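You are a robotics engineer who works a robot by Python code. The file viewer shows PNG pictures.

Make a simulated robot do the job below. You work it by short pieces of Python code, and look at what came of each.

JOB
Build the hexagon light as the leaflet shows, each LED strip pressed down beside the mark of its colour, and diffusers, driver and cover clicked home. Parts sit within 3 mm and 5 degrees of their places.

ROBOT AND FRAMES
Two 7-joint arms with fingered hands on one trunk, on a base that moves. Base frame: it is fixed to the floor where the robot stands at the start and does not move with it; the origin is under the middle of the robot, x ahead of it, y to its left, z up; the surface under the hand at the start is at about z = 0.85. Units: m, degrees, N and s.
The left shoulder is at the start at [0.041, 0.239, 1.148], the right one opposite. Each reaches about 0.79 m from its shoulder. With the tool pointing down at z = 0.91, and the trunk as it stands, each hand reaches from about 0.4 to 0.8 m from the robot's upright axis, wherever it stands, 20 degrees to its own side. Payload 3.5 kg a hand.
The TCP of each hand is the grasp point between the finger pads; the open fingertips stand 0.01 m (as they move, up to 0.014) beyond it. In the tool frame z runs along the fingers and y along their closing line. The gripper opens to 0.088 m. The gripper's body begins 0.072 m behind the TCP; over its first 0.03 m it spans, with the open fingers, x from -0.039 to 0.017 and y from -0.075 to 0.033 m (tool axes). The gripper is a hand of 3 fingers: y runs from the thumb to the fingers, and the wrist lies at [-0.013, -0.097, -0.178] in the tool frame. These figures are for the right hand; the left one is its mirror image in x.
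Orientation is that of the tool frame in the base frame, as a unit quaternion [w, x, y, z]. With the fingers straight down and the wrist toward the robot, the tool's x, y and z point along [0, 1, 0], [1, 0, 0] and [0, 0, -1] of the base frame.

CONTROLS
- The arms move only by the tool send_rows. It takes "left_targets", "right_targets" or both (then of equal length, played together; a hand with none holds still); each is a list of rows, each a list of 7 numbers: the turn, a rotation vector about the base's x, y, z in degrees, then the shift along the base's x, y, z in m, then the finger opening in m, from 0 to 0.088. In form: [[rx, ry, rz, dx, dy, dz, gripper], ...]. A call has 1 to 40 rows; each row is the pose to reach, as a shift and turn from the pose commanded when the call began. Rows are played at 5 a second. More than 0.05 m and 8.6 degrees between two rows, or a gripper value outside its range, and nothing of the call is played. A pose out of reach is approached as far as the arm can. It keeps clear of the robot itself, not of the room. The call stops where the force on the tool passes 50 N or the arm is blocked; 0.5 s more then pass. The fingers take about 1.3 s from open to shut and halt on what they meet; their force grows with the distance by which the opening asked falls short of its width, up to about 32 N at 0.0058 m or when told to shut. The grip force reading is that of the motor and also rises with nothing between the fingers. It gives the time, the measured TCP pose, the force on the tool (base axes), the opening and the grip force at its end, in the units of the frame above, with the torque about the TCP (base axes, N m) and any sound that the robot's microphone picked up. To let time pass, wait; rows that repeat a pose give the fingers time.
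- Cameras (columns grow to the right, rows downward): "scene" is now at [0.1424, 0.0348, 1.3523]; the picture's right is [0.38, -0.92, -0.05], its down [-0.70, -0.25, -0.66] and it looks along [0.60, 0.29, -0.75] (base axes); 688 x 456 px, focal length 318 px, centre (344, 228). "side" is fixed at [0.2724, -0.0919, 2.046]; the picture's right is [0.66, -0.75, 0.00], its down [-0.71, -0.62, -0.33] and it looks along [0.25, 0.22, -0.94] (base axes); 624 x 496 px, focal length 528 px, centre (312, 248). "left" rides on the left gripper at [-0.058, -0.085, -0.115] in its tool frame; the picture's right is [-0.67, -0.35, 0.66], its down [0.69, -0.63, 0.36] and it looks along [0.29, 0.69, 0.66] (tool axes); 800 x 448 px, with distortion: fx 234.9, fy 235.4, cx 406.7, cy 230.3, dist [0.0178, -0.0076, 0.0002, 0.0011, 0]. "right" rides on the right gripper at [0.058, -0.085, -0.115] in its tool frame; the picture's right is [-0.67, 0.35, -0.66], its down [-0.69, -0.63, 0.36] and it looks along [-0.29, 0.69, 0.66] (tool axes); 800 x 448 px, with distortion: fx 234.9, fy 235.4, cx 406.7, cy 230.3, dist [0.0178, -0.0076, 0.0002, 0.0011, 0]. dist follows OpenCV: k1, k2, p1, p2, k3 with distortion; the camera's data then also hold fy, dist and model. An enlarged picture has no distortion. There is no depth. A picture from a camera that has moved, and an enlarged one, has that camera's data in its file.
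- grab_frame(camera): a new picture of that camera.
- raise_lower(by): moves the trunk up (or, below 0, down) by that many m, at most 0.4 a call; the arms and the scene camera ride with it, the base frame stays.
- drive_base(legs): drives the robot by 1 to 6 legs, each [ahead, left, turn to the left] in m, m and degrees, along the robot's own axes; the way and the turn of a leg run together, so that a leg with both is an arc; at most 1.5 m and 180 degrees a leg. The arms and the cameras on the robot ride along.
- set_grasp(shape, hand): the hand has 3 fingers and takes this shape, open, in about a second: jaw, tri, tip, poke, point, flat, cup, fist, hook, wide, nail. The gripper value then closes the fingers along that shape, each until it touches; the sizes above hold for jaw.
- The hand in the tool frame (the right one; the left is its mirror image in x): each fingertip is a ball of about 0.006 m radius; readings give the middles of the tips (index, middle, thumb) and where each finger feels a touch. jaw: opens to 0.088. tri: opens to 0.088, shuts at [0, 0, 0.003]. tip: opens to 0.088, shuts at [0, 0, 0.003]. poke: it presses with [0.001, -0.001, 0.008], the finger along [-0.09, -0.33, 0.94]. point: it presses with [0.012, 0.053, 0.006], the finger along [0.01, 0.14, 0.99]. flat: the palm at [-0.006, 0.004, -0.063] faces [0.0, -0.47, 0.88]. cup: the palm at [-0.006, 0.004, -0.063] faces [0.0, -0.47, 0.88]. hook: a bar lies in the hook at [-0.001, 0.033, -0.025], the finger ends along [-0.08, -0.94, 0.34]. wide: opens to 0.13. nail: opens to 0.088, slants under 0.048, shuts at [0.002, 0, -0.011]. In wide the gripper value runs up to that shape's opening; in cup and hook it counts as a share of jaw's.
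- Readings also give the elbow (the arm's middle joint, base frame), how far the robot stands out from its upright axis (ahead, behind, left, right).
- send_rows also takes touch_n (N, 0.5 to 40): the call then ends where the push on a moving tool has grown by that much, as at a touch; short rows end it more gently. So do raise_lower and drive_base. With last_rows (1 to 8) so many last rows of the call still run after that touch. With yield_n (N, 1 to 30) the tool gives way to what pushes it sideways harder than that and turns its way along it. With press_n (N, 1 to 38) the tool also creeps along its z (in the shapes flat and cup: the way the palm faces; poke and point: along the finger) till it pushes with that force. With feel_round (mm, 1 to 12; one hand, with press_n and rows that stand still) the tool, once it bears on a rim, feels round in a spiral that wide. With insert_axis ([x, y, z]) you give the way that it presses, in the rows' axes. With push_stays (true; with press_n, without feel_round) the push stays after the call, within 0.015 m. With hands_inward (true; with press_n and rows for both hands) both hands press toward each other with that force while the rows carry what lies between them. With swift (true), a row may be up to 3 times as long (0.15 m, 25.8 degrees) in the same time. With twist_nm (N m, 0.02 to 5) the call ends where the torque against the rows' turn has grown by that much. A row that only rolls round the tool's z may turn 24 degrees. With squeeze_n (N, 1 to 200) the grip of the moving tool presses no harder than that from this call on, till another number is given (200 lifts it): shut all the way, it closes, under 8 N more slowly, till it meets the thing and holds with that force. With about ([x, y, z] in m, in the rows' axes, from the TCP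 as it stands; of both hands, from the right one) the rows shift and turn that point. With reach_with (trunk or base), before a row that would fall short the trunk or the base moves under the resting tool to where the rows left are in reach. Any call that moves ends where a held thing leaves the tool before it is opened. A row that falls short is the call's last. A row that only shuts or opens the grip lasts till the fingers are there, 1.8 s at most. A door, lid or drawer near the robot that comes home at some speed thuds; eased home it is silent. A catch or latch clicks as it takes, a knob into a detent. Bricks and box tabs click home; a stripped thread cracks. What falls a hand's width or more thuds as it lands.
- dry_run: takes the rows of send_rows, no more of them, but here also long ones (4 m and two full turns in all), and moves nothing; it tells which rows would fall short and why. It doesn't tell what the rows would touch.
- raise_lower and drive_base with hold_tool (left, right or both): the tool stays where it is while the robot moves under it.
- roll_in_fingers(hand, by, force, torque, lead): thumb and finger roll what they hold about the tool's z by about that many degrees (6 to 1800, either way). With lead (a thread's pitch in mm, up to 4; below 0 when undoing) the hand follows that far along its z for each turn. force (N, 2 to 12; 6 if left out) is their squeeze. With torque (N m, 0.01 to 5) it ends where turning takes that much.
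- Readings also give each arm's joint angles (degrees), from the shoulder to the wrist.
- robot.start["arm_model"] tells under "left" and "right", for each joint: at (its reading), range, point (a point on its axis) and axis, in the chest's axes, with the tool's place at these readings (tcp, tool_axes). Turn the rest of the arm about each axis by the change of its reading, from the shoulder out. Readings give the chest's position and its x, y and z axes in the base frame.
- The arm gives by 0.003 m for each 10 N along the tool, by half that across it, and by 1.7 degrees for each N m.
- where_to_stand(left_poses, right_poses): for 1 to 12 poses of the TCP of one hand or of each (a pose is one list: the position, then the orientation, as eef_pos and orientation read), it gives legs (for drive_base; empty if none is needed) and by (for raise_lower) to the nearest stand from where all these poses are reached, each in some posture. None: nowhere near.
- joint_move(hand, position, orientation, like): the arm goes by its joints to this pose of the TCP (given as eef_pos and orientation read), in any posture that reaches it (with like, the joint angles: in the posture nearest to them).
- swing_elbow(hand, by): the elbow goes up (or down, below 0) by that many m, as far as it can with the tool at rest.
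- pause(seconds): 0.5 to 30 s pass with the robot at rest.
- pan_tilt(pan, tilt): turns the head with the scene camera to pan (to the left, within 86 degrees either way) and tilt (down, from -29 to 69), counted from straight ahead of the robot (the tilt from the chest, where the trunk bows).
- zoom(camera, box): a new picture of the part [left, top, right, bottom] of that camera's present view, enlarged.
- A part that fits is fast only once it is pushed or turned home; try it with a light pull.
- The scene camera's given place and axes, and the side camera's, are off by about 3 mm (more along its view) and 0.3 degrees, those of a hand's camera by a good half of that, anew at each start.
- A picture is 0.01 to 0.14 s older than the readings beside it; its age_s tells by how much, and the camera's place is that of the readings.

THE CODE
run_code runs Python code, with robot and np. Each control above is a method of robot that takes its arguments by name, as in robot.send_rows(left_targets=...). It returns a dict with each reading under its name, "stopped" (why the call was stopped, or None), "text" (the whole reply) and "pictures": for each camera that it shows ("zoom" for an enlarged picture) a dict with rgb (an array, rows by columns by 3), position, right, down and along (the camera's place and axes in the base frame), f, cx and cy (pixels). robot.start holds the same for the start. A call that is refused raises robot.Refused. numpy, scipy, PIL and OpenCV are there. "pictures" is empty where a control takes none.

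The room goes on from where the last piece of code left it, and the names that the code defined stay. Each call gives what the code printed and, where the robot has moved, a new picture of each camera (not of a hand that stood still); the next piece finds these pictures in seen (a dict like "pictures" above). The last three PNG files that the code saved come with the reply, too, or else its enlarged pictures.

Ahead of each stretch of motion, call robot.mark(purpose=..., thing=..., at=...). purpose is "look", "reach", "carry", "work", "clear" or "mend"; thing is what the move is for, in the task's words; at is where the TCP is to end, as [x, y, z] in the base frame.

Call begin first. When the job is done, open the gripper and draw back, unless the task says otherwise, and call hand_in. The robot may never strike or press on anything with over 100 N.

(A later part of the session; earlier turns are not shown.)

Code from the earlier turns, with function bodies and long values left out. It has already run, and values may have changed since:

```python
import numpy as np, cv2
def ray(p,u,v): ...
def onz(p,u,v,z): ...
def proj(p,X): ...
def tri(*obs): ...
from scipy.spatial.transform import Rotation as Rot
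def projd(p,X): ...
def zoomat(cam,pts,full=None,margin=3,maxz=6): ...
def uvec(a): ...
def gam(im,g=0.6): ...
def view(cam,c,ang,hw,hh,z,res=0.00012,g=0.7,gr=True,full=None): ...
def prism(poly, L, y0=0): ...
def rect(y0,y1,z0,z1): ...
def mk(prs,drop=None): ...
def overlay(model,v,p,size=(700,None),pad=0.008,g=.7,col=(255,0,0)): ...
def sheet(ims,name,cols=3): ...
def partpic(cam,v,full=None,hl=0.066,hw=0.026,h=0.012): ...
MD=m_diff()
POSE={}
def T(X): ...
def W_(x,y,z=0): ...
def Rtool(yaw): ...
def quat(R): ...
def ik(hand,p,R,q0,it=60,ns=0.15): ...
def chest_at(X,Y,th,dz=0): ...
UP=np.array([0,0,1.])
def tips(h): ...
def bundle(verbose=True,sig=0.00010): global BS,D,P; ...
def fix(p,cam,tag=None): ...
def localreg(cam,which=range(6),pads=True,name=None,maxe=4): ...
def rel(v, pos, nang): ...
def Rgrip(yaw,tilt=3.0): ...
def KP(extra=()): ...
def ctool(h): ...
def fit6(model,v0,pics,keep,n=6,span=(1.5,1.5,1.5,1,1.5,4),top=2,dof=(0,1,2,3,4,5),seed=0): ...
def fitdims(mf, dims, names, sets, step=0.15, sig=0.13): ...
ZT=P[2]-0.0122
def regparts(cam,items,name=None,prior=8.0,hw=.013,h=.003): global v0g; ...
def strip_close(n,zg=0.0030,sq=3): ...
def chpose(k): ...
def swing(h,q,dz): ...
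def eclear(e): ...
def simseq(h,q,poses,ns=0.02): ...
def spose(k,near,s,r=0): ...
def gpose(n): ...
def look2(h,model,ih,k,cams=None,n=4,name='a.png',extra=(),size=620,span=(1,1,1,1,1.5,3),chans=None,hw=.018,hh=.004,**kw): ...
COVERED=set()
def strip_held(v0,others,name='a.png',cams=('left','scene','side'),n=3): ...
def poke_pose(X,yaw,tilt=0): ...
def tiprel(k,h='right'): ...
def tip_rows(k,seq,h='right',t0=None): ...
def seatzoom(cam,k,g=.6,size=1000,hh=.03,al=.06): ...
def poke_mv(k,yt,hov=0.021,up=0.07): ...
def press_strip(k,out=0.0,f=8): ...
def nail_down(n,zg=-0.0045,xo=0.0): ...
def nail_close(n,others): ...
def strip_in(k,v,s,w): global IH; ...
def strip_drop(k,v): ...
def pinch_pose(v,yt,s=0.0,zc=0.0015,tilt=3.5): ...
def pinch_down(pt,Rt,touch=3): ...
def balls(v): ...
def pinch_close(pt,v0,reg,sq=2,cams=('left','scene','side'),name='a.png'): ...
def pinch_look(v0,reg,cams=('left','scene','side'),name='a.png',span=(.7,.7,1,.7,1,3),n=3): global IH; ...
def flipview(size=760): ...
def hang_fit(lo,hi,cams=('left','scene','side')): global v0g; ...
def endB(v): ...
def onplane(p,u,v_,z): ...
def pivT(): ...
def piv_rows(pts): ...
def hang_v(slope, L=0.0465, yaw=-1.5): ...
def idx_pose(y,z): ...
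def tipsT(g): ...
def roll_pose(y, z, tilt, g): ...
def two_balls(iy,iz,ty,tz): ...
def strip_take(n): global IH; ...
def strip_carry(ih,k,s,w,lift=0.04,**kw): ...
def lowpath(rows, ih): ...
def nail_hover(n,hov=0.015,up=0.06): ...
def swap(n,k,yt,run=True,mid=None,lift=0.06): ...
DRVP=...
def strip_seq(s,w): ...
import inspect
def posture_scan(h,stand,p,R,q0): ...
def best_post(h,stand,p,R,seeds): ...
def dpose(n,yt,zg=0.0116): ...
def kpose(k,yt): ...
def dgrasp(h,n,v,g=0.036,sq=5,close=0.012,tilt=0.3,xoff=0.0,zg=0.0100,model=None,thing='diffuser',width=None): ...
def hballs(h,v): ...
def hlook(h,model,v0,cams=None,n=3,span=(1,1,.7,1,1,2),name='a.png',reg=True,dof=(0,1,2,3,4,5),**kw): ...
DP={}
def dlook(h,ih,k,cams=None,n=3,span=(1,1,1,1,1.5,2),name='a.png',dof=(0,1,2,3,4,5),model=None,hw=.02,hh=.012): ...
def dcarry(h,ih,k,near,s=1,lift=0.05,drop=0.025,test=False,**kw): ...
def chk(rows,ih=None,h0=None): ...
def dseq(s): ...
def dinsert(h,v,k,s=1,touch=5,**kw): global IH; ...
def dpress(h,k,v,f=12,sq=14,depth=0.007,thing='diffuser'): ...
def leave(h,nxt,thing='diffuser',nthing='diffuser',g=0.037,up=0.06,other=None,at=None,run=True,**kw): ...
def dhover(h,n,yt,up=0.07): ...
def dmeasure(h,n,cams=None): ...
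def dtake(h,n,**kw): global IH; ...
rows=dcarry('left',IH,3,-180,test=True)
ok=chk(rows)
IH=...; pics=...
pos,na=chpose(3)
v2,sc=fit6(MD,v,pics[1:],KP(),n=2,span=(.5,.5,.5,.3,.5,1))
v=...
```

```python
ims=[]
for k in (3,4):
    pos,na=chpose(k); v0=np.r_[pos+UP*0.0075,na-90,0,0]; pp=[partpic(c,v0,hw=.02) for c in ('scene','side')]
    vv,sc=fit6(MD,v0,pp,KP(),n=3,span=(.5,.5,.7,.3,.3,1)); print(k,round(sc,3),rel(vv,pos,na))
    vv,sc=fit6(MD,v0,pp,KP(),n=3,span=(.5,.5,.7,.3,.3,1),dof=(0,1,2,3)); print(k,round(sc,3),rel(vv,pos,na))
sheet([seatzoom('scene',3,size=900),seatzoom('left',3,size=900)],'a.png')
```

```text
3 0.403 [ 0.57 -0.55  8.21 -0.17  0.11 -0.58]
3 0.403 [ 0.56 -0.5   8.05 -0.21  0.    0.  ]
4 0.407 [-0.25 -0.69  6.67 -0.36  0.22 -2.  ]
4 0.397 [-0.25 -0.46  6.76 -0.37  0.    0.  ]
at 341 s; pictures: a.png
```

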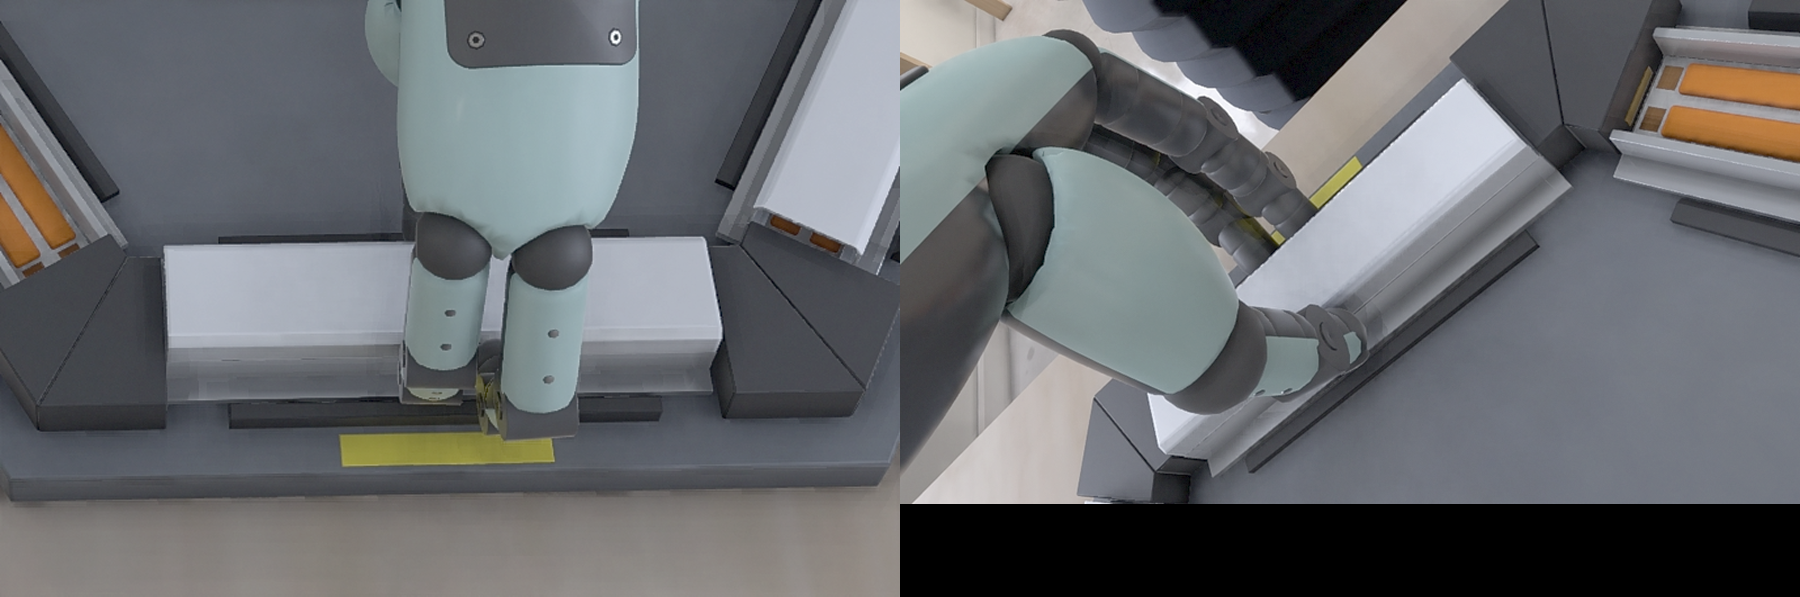

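```python
r=dpress('left',3,v,f=7,sq=14,depth=0.0042)
pos,na=chpose(3); localreg('scene',pads=False); v0=np.r_[pos+UP*0.0075,na-90,0,0]; pp=[partpic(c,v0,hw=.02) for c in ('scene','side')]
vv,sc=fit6(MD,v0,pp,KP(),n=3,span=(.5,.5,.7,.3,.3,1),dof=(0,1,2,3)); print(round(sc,3),rel(vv,pos,na))
sheet([seatzoom('scene',3,size=900),seatzoom('left',3,size=900)],'a.png')
```

```text
[left] cam-cmd [ 0.4 -0.   0.4] eef-cmd [ 0.5 -0.9 -0.1] rot [ 0.32 -0.24 -0.07]
left: t=342.7 p=[0.4238 0.0982 0.8785] yaw=-155.9 tilt=[-0.6  0.8] F=[0.8, 0.0, 1.8] w=0.0181 f=14.1 q=[70, 19, -53, 78, 147, -133, -46] elbT=[-0.12  0.26  0.18]
  stopped: stopped in row 3 (left hand): the force on the tool changed by as much as was asked; the commanded pose now li {'left_touch': [[-0.0049, 0.0098, 0.0023], [0.0091, 0.0113, 0.0037], [-0.0013, -0.0144, 0.0015]]}
HEARD None
scene reg [('m', 2), ('m', 3), ('m', 4)] raw err [0.09 0.07] rms 0.05
0.405 [ 0.3  -0.38  7.78  0.19  0.    0.  ]
at 343 s; pictures: scene, side, a.png
```

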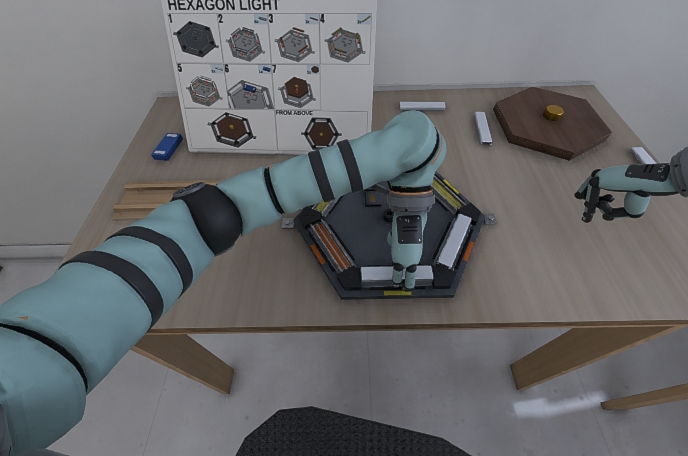

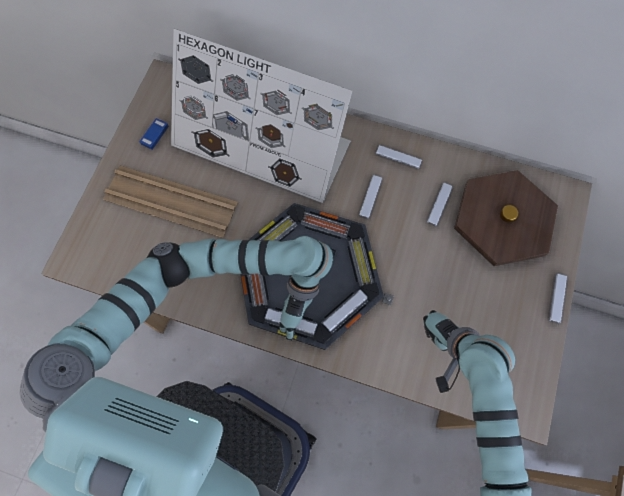

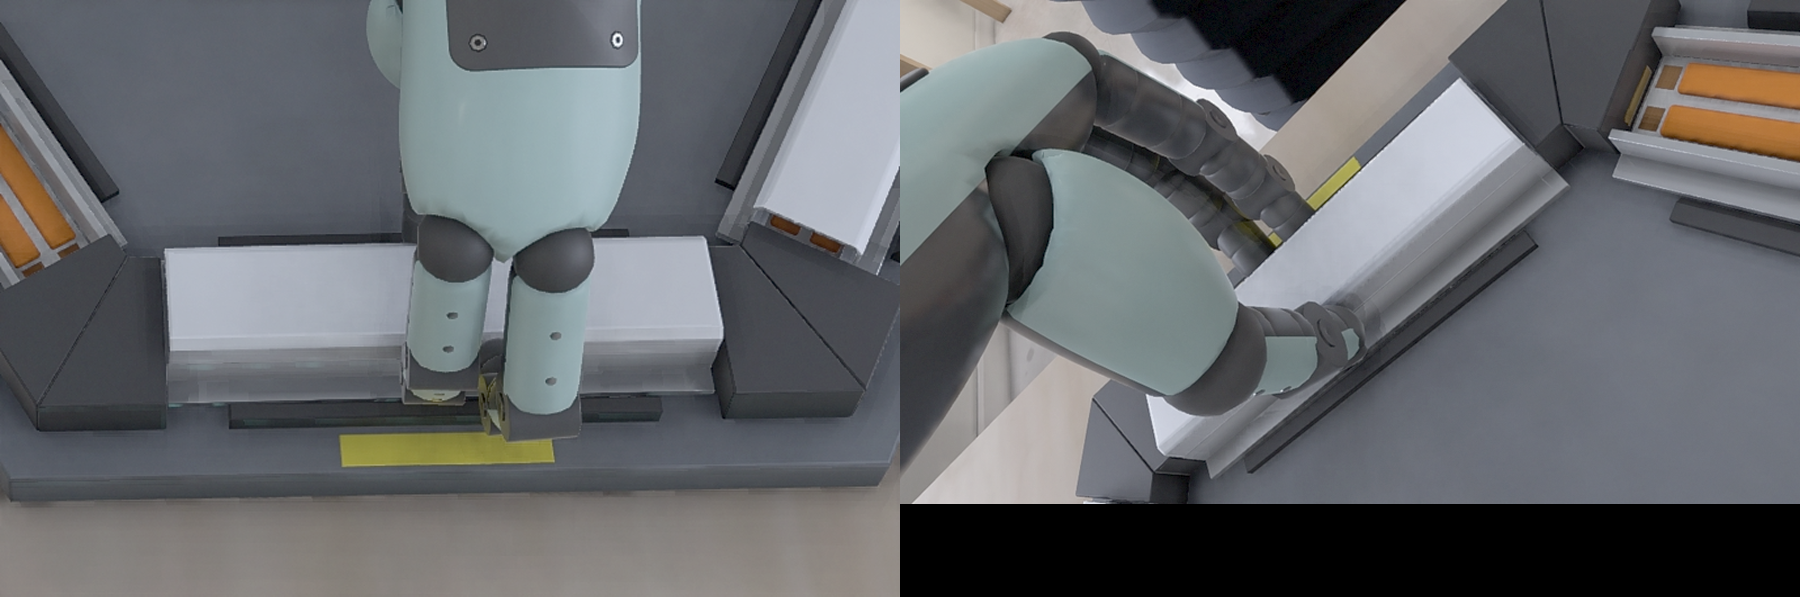

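```python
DP[3]=vv.copy(); COVERED.add(3)
c=W_(0.2305,0.50); ims=[]
DRV2=[]
for cam in ('scene','side'):
    pts=np.array([c+uvec(P[3]-9)*a+uvec(P[3]+81)*b+UP*h for a in(-.045,.045) for b in(-.024,.024) for h in(0,.018)])
    z=fix(zoomat(cam,pts),cam); DRV2.append(z); q=proj(z,pts); lo=np.maximum(q.min(0),0).astype(int); hi=q.max(0).astype(int)
    im=z['rgb'][lo[1]:hi[1],lo[0]:hi[0]]; s=700/max(im.shape[:2]); ims.append(cv2.resize(gam(im,0.7),None,fx=s,fy=s,interpolation=cv2.INTER_CUBIC))
print(type(DRVP),[ (p.get('cam'),p['rgb'].shape) for p in (DRVP.values() if isinstance(DRVP,dict) else DRVP)])
p=(list(DRVP.values()) if isinstance(DRVP,dict) else DRVP)[0]
q=proj(p,pts); lo=np.maximum(q.min(0),0).astype(int); hi=q.max(0).astype(int); im=p['rgb'][lo[1]:hi[1],lo[0]:hi[0]]; s=700/max(im.shape[:2]); ims.append(cv2.resize(gam(im,0.7),None,fx=s,fy=s,interpolation=cv2.INTER_CUBIC))
sheet(ims,'a.png',3)
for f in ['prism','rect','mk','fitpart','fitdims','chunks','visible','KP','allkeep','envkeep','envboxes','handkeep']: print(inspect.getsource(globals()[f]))
```

```text
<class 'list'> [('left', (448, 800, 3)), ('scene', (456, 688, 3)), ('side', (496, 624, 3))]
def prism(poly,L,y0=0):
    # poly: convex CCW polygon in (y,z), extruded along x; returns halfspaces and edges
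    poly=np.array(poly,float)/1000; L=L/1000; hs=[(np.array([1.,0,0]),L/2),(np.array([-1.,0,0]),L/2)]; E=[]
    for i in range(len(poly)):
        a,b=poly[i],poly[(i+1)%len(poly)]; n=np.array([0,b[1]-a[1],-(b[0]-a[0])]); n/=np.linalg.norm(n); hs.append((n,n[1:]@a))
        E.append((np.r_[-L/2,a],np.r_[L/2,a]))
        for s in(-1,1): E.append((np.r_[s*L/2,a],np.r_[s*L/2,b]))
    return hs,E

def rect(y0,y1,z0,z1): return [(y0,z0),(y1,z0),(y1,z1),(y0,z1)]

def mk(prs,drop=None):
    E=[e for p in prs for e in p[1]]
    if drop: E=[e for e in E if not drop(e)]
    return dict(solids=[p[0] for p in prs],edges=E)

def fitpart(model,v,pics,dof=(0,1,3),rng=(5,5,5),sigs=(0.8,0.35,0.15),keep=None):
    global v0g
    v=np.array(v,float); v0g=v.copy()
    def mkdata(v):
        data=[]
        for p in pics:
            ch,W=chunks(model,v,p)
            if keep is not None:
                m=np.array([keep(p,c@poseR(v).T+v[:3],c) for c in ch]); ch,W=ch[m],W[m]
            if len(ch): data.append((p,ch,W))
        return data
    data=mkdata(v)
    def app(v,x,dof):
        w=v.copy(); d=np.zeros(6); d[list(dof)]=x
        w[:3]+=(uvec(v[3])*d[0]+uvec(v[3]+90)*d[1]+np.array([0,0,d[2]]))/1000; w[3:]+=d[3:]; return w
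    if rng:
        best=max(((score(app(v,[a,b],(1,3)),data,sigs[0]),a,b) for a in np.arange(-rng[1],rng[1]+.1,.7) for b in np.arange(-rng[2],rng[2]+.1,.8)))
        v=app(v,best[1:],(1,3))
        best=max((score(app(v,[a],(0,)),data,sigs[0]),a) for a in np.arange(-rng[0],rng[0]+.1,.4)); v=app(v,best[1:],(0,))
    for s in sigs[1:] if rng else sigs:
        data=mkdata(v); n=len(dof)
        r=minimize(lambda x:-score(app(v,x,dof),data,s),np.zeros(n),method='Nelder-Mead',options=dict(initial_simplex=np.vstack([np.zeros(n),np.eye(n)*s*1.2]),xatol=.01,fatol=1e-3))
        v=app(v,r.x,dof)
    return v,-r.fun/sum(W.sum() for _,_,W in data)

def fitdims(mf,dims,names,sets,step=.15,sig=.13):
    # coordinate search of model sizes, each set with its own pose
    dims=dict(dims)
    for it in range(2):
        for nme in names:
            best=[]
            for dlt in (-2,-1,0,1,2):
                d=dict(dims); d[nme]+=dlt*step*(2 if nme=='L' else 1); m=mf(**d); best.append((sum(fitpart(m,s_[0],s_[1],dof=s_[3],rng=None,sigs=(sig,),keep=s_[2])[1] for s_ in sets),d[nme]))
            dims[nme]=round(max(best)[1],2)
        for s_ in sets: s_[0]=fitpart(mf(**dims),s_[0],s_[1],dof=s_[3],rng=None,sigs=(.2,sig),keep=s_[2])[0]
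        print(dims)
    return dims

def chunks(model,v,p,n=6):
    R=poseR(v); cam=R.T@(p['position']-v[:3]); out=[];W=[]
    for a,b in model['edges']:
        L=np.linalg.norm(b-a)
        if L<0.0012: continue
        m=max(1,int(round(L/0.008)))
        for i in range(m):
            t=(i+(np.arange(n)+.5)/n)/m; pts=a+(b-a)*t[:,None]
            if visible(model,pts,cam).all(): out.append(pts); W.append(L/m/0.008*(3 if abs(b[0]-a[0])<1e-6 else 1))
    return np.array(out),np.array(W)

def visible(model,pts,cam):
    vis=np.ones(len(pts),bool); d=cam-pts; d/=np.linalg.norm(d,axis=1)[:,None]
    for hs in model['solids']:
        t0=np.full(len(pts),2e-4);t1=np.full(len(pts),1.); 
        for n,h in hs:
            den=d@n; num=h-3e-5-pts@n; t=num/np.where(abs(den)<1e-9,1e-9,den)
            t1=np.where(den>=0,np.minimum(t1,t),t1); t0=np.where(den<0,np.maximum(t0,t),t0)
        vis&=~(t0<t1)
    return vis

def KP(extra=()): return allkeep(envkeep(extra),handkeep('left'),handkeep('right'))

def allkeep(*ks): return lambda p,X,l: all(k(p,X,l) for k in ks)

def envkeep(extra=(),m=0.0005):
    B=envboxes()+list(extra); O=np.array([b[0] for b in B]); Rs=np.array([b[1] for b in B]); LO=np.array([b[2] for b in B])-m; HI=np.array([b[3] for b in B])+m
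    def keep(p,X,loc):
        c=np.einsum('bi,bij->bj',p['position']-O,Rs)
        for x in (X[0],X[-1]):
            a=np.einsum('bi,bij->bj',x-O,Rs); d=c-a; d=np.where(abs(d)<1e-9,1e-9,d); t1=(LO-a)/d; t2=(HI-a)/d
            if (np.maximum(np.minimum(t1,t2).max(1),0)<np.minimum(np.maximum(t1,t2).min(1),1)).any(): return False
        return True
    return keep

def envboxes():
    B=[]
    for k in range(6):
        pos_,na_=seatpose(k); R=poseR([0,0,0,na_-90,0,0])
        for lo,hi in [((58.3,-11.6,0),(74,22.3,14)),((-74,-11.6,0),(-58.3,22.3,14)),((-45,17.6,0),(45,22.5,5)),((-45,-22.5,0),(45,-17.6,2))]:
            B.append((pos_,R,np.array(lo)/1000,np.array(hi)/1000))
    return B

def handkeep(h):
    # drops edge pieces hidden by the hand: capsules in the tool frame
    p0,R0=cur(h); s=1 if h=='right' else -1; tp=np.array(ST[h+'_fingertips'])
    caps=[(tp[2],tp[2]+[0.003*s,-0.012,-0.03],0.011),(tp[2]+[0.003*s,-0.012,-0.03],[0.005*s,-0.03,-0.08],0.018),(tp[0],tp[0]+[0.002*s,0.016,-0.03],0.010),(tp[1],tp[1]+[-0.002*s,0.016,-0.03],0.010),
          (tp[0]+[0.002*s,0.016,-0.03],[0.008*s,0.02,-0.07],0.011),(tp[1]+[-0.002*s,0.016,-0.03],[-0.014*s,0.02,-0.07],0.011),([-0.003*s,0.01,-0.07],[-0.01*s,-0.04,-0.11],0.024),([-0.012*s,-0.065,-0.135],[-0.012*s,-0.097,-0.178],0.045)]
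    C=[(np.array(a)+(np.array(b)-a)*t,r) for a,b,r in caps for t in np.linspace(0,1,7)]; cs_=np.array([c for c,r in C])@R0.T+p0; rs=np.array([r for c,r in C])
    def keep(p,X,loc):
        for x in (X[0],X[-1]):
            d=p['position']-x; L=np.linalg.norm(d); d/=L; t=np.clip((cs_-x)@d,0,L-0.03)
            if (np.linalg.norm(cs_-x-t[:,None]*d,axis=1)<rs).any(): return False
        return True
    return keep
at 343 s; pictures: a.png
```

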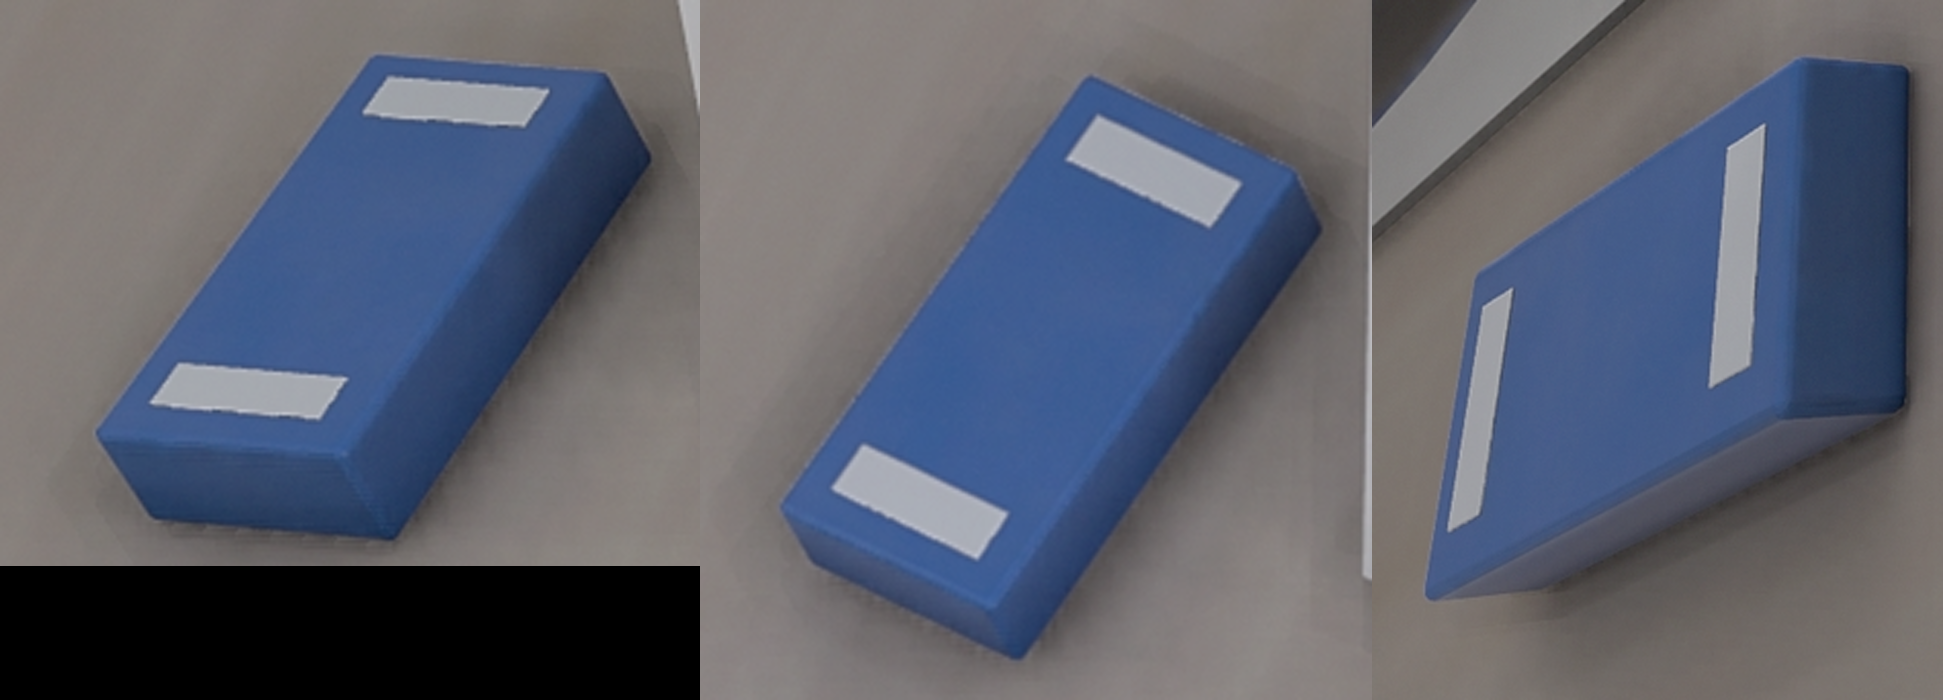

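```python
def m_drv(L=78,W=35,H=14.5,a=30,lw=8,ll=24):
    m=mk([prism(rect(-W/2,W/2,0,H),L)])
    for s in(-1,1):
        c=[np.array([s*a+i*lw/2,j*ll/2,H+0.1])/1000 for i,j in((-1,-1),(1,-1),(1,1),(-1,1))]
        m['edges']+=[(c[i],c[(i+1)%4]) for i in range(4)]
    return m
def labels(p,c):
    g=p['rgb'].astype(float); q=proj(p,np.array([c+uvec(P[3]-9)*a+uvec(P[3]+81)*b+UP*0.0145 for a,b in((-.038,-.016),(.038,-.016),(.038,.016),(-.038,.016))]))
    m=np.zeros(g.shape[:2],np.uint8); cv2.fillConvexPoly(m,q.astype(np.int32),1); rch=g[...,0]; th=0.5*(np.percentile(rch[m>0],30)+np.percentile(rch[m>0],95))
    n,lab,st,cen=cv2.connectedComponentsWithStats(((rch>th)&(m>0)).astype(np.uint8)); idx=np.argsort(-st[1:,4])[:2]+1
    out=[cen[i] for i in idx]; return sorted(out,key=lambda u:T(onz(p,u[0],u[1],ZT+0.0145) if True else 0)[0])
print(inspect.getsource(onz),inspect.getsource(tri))
```

```text
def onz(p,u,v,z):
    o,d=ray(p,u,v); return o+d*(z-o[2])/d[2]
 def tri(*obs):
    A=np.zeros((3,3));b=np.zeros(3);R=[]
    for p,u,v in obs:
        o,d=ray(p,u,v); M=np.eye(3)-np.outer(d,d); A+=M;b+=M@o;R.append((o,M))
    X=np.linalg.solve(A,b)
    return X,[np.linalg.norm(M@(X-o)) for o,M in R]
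at 343 s; pictures: none, as the robot has not moved
```

```python
PS=DRV2+list(DRVP); Ls=[labels(p,c) for p in PS]
XS=[tri(*[(p,*l[i]) for p,l in zip(PS,Ls)]) for i in range(2)]
for X,e in XS: print((T(X)*1000).round(1),(np.array(e)*1000).round(2))
d=XS[1][0]-XS[0][0]; print('sep',np.linalg.norm(d),np.degrees(np.arctan2(d[1],d[0]))-P[3])
v0=np.r_[0.5*(XS[0][0]+XS[1][0])[:2],ZT,np.degrees(np.arctan2(d[1],d[0])),0,0]
dims=dict(L=78,W=35,H=round((0.5*(XS[0][0]+XS[1][0])[2]-ZT)*1000-0.1,1),a=round(np.linalg.norm(d)*500,1),lw=8,ll=24)
sets=[[v0,PS[:3],None,(0,1,3)]]
dims=fitdims(m_drv,dims,['ll','lw','L','W','H','a'],sets,step=.4,sig=.25)
dims=fitdims(m_drv,dims,['ll','lw','L','W','H','a'],sets,step=.15,sig=.15)
MV=m_drv(**dims); POSE['drv']=sets[0][0]; print((T(POSE['drv'][:3])*1000).round(1),POSE['drv'][3]-P[3])
sheet([overlay(MV,POSE['drv'],p,(600,)) for p in PS[:3]],'a.png',3)
# brackets
im,pb=view('scene',W_(0.05,0),P[3]-90,0.06,0.035,P[2]+0.005); im2,pb2=view('side',W_(0.05,0),P[3]-90,0.06,0.035,P[2]+0.005)
sheet([im,im2],'b.png',2)
```

```text
[199.8 502.8  16.2] [0.29 0.28 1.06 0.28 0.27]
[259.  493.5  16.3] [0.3  0.18 0.89 0.25 0.2 ]
sep 0.059915597873285785 -8.95110244725989
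{'L': 78.0, 'W': 34.2, 'H': np.float64(15.4), 'a': np.float64(30.0), 'lw': 8.4, 'll': 24.8}
{'L': 78.8, 'W': 34.6, 'H': np.float64(15.4), 'a': np.float64(30.0), 'lw': 8.4, 'll': 24.8}
{'L': 78.8, 'W': 34.45, 'H': np.float64(15.4), 'a': np.float64(30.0), 'lw': 8.4, 'll': 24.5}
{'L': 78.8, 'W': 34.45, 'H': np.float64(15.4), 'a': np.float64(30.0), 'lw': 8.4, 'll': 24.5}
[229.1 497.8   0. ] -9.1131336433491
at 343 s; pictures: a.png, b.png
```

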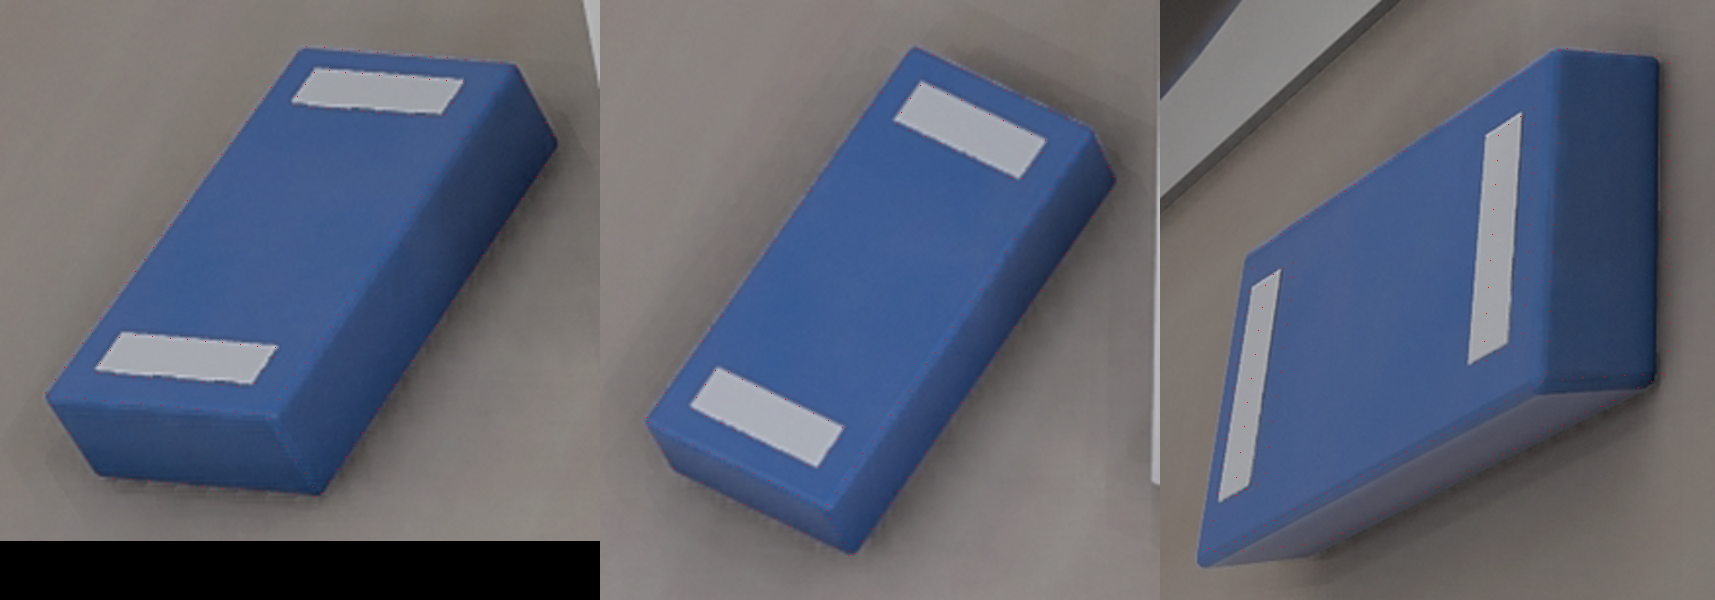

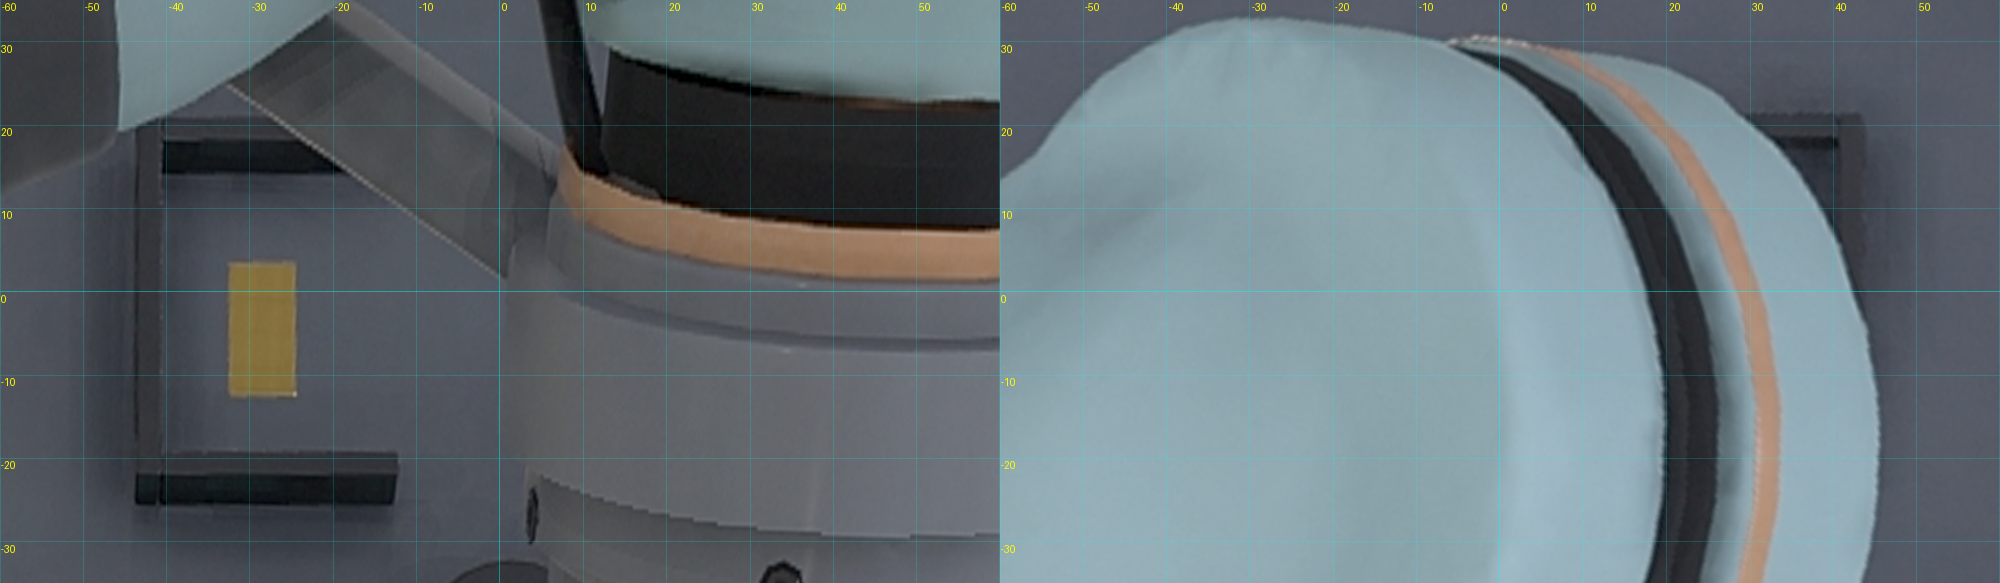

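```python
def lean(yaw,ang): return Rot.from_rotvec(uvec(yaw)*np.radians(ang)).as_matrix()@Rtool(yaw)
def p7(p,R): return [float(x) for x in np.r_[p,quat(R)]]
dv=POSE['drv'][:3]+UP*0.013
Rp=[dpose('d1',89),dpose('d2',84),dpose('d3',-3),dpose('d4',92),kpose(0,0),kpose(1,60),kpose(2,120),kpose(5,120),('cov',W_(0.287,-0.411,0.035),Rtool(P[3]+30)),('ctr',W_(0,0,0.05),Rtool(P[3]+60))]
for nm,Rl in (('straight',Rtool(P[3]-99)),('lean20',lean(P[3]-99,-20)),('lean-20',lean(P[3]-99,20)),('end',Rtool(P[3]-9))):
    print(nm,'wrist',T(dv+Rl@[0.013,-0.097,-0.178]).round(2))
    r=robot.where_to_stand(left_poses=[p7(dv,Rl),p7(W_(0.05,0,0.03),Rtool(P[3]))],right_poses=[p7(p,R) for _,p,R in Rp]); print('  all:',r['text'][:300])
    r=robot.where_to_stand(left_poses=[p7(dv,Rl)]); print('  drv:',r['text'][:300])
```

```text
straight wrist [0.26 0.59 0.19]
  all: legs: None
by: None
  drv: legs: [[0.075, 0.225, 0.0], [0.0, 0.0, -15.0]]
by: -0.1
lean20 wrist [0.32 0.58 0.18]
  all: legs: None
by: None
  drv: legs: [[0.075, 0.225, 0.0], [0.0, 0.0, -15.0]]
by: -0.1
lean-20 wrist [0.2  0.6  0.18]
  all: legs: None
by: None
  drv: legs: [[0.15, 0.15, 0.0]]
by: 0.0
end wrist [0.14 0.53 0.19]
  all: legs: None
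by: None
  drv: legs: [[0.15, 0.0, 0.0]]
by: 0.0
at 343 s; pictures: scene, side
```

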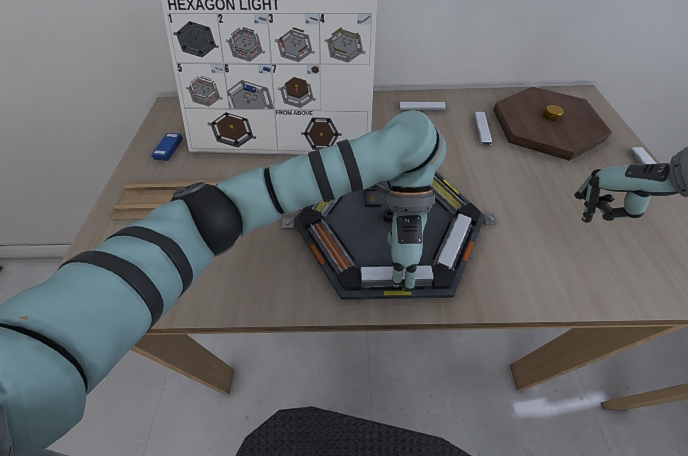

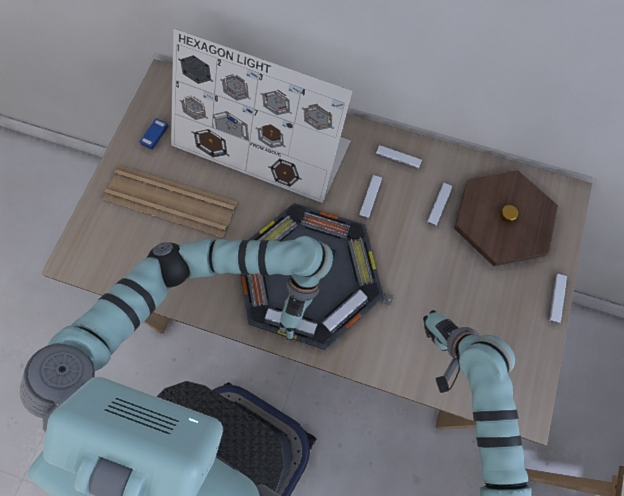

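```python
fs=fix(robot.grab_frame(camera='scene')['pictures']['scene'],'scene'); fd=fix(robot.grab_frame(camera='side')['pictures']['side'],'side')
for uv_ in [(228,393),(232,367),(518,388),(510,365),(603,403)]: print(uv_,T(onz(fs,*uv_,0.0))[:2].round(3))
for uv_ in [(316,440),(225,385),(268,490),(300,425)]: print('base',uv_,[T(onz(fd,*uv_,z))[:2].round(3) for z in (0.1,0.2)])
for st in [(-0.44,0.24,-25),(-0.45,0.24,-25),(-0.45,0.20,-25),(-0.45,0.28,-25),(-0.45,0.24,-12),(-0.45,0.32,-12),(-0.45,0.24,-40),(-0.45,0.16,-12),(-0.46,0.3,-30)]:
    t,Rc=chest_at(*st); out=[]
    for Rl in (Rgrip(P[3]-99,0),lean(P[3]-99,10)):
        q,e,mg=ik('left',Rc.T@(dv-t),Rc.T@Rl,np.array([45,56,-26,60,126,-91,-36.]),it=80,ns=0.02); out.append((round(e*1000),round(mg),q.round()))
    print(st,out)
```

```text
(228, 393) [-0.165  0.551]
(232, 367) [-0.072  0.554]
(518, 388) [-0.162 -0.55 ]
(510, 365) [-0.08  -0.546]
(603, 403) [-0.216 -0.842]
base (316, 440) [array([-0.349, -0.14 ]), array([-0.349, -0.138])]
base (225, 385) [array([-0.276,  0.228]), array([-0.28,  0.21])]
base (268, 490) [array([-0.551, -0.036]), array([-0.54, -0.04])]
base (300, 425) [array([-0.32 , -0.071]), array([-0.321, -0.073])]
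(-0.44, 0.24, -25) [(0, 28, array([  45.,   63.,  -15.,   42.,  136., -115.,  -58.])), (0, 32, array([  33.,   66.,   -9.,   57.,  132., -101.,  -64.]))]
(-0.45, 0.24, -25) [(0, 30, array([  50.,   61.,  -16.,   34.,  134., -117.,  -60.])), (0, 33, array([  37.,   64.,  -10.,   52.,  131., -103.,  -65.]))]
(-0.45, 0.2, -25) [(0, 10, array([  60.,   59.,  -16.,   12.,  130., -122.,  -72.])), (0, 31, array([  38.,   65.,   -8.,   44.,  133., -108.,  -70.]))]
(-0.45, 0.28, -25) [(0, 31, array([  49.,   60.,  -17.,   43.,  133., -112.,  -56.])), (0, 35, array([ 37.,  63., -12.,  58., 129., -98., -61.]))]
(-0.45, 0.24, -12) [(45, 6, array([  74.,   39.,   39.,    8.,   59., -117.,  -73.])), (0, 25, array([  65.,   46.,  -21.,   27.,  122., -107.,  -73.]))]
(-0.45, 0.32, -12) [(10, 17, array([  72.,   33.,    3.,   19.,   95., -116.,  -61.])), (0, 39, array([ 63.,  42., -25.,  41., 119., -99., -63.]))]
(-0.45, 0.24, -40) [(0, 19, array([  11.,   74.,    7.,   49.,  145., -111.,  -61.])), (0, 24, array([ -2.,  74.,  16.,  62., 140., -97., -69.]))]
(-0.45, 0.16, -12) [(147, 21, array([  59.,   38.,   47.,   36.,   71., -143.,  -59.])), (31, 3, array([  71.,   46.,   42.,    5.,   59., -114.,  -89.]))]
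(-0.46, 0.3, -30) [(0, 29, array([  42.,   64.,  -14.,   46.,  135., -110.,  -55.])), (0, 34, array([ 31.,  67.,  -8.,  61., 130., -95., -61.]))]
at 343 s; pictures: none, as the robot has not moved
```

```python
za=fix(robot.zoom(camera='side',box=[130,10,290,170])['pictures']['zoom'],'side'); zb=fix(robot.zoom(camera='scene',box=[120,0,330,175])['pictures']['zoom'],'scene')
print(za['rgb'].shape,zb['rgb'].shape)
from PIL import Image
Image.fromarray(za['rgb']).save('a.png'); Image.fromarray(zb['rgb']).save('b.png')
```

```text
(496, 624, 3) (456, 688, 3)
at 343 s; pictures: a.png, b.png
```

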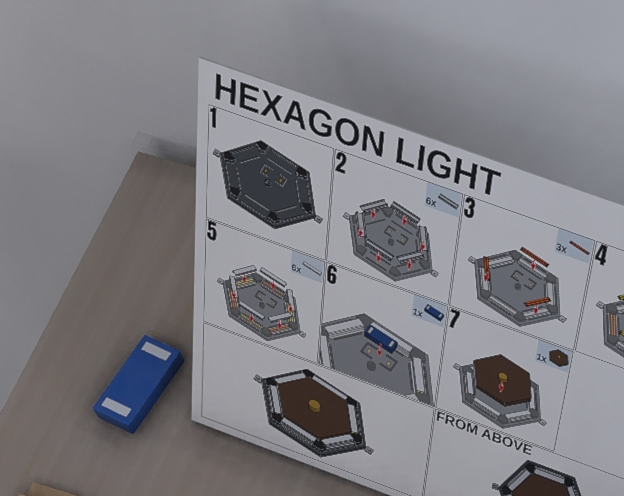

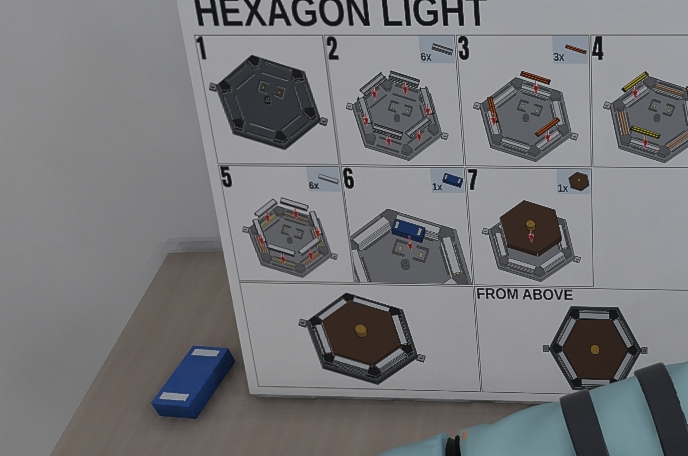

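```python
for nm,a,b in [('bottom-left',(191,418),(248,394)),('grid top-left',(208,104),(194,36)),('grid bl',(202,416),(255,387)),('row2',(206,219),(218,164)),('row3',(204,323),(238,282))]:
    X,e=tri((za,*a),(zb,*b)); print(nm,(T(X)*1000).round(1),(np.array(e)*1000).round(1))
    if nm=='grid top-left': A=X
    if nm=='grid bl': B=X
    if nm=='bottom-left': BL=X
u=(A-B)/np.linalg.norm(A-B); o,d=ray(za,198,57); 
s=np.linalg.lstsq(np.c_[u,-d],o-BL,rcond=None)[0]; TL=BL+u*s[0]; print('top-left',(T(TL)*1000).round(1))
X,e=tri((fd,325,199),(fs,371,155)); print('bottom right',T(X)*1000,e)
```

```text
bottom-left [215.1 446.6   3.5] [0.5 0.5]
grid top-left [347.6 426.3 237.5] [0.3 0.3]
grid bl [216.4 436.7  10.1] [1.6 1.6]
row2 [301.5 427.3 164.1] [0.2 0.2]
row3 [258.2 431.5  87.1] [0.6 0.6]
top-left [364.8 434.7 263. ]
bottom right [199.   22.9  -6.6] [np.float64(0.0016170534574030087), np.float64(0.0016170534574030289)]
at 343 s; pictures: none, as the robot has not moved
```

```python
p,R=ctool('left'); fr=robot.grab_frame(camera='right')['pictures']['right']; print(projd(fr,np.array([p,p+UP*0.06])))
pts=np.array([p+R@[0,y,z] for y in(-.06,.06) for z in(-.1,.012)])
try:
    z=fix(zoomat('right',pts),'right'); res=0.0002
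    ys=np.arange(-.07,.07,res); zs=np.arange(-.11,.015,res); Y,Z_=np.meshgrid(ys,zs); X=p+(np.stack([np.full_like(Y,-0.005),Y,Z_],-1)@R.T); q=proj(z,X.reshape(-1,3)).reshape(*Y.shape,2).astype(np.float32)
    im=gam(cv2.remap(z['rgb'],q[...,0],q[...,1],cv2.INTER_CUBIC),0.6).copy()
    for y in range(-60,61,10): x=int((y/1000+.07)/res); cv2.line(im,(x,0),(x,im.shape[0]),(0,255,255),1); cv2.putText(im,str(y),(x+2,12),0,0.4,(255,255,0))
    for zz in range(-100,11,10): y=int((zz/1000+.11)/res); cv2.line(im,(0,y),(im.shape[1],y),(0,255,255),1); cv2.putText(im,str(zz),(2,y-2),0,0.4,(255,255,0))
    sheet([im,fr['rgb']],'a.png')
except Exception as e: print(e)
```

```text
[[255.334   15.5079]
 [271.91   -51.7399]]
at 343 s; pictures: a.png
```

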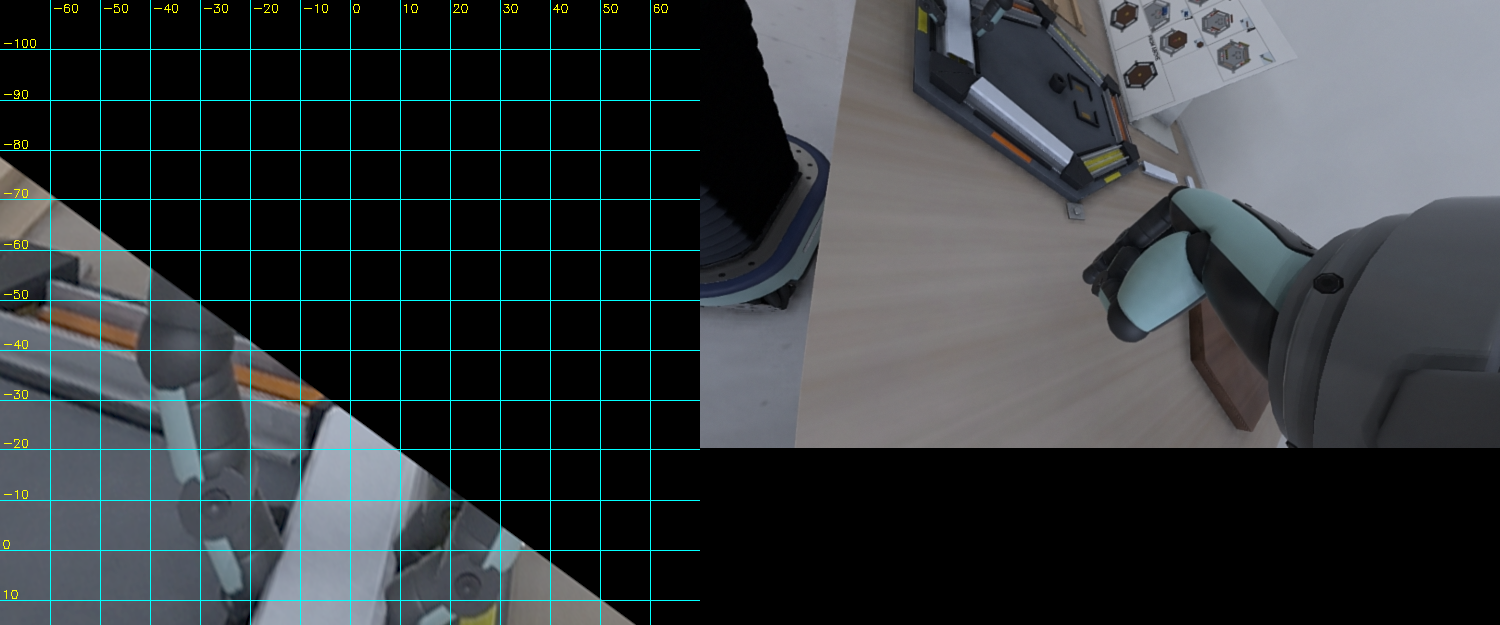

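```python
pts=np.array([p+R@[x,y,z] for x in(-.025,.025) for y in(0,.05) for z in(-.08,.01)])
za=fix(zoomat('scene',pts),'scene'); zb=fix(zoomat('side',pts),'side')
def drawtool(z,sc=2):
    im=cv2.resize(gam(z['rgb'],0.6),None,fx=sc,fy=sc,interpolation=cv2.INTER_CUBIC).copy(); return im
Image.fromarray(drawtool(za)).save('a.png'); Image.fromarray(drawtool(zb)).save('b.png')
```

```text
at 343 s; pictures: a.png, b.png
```

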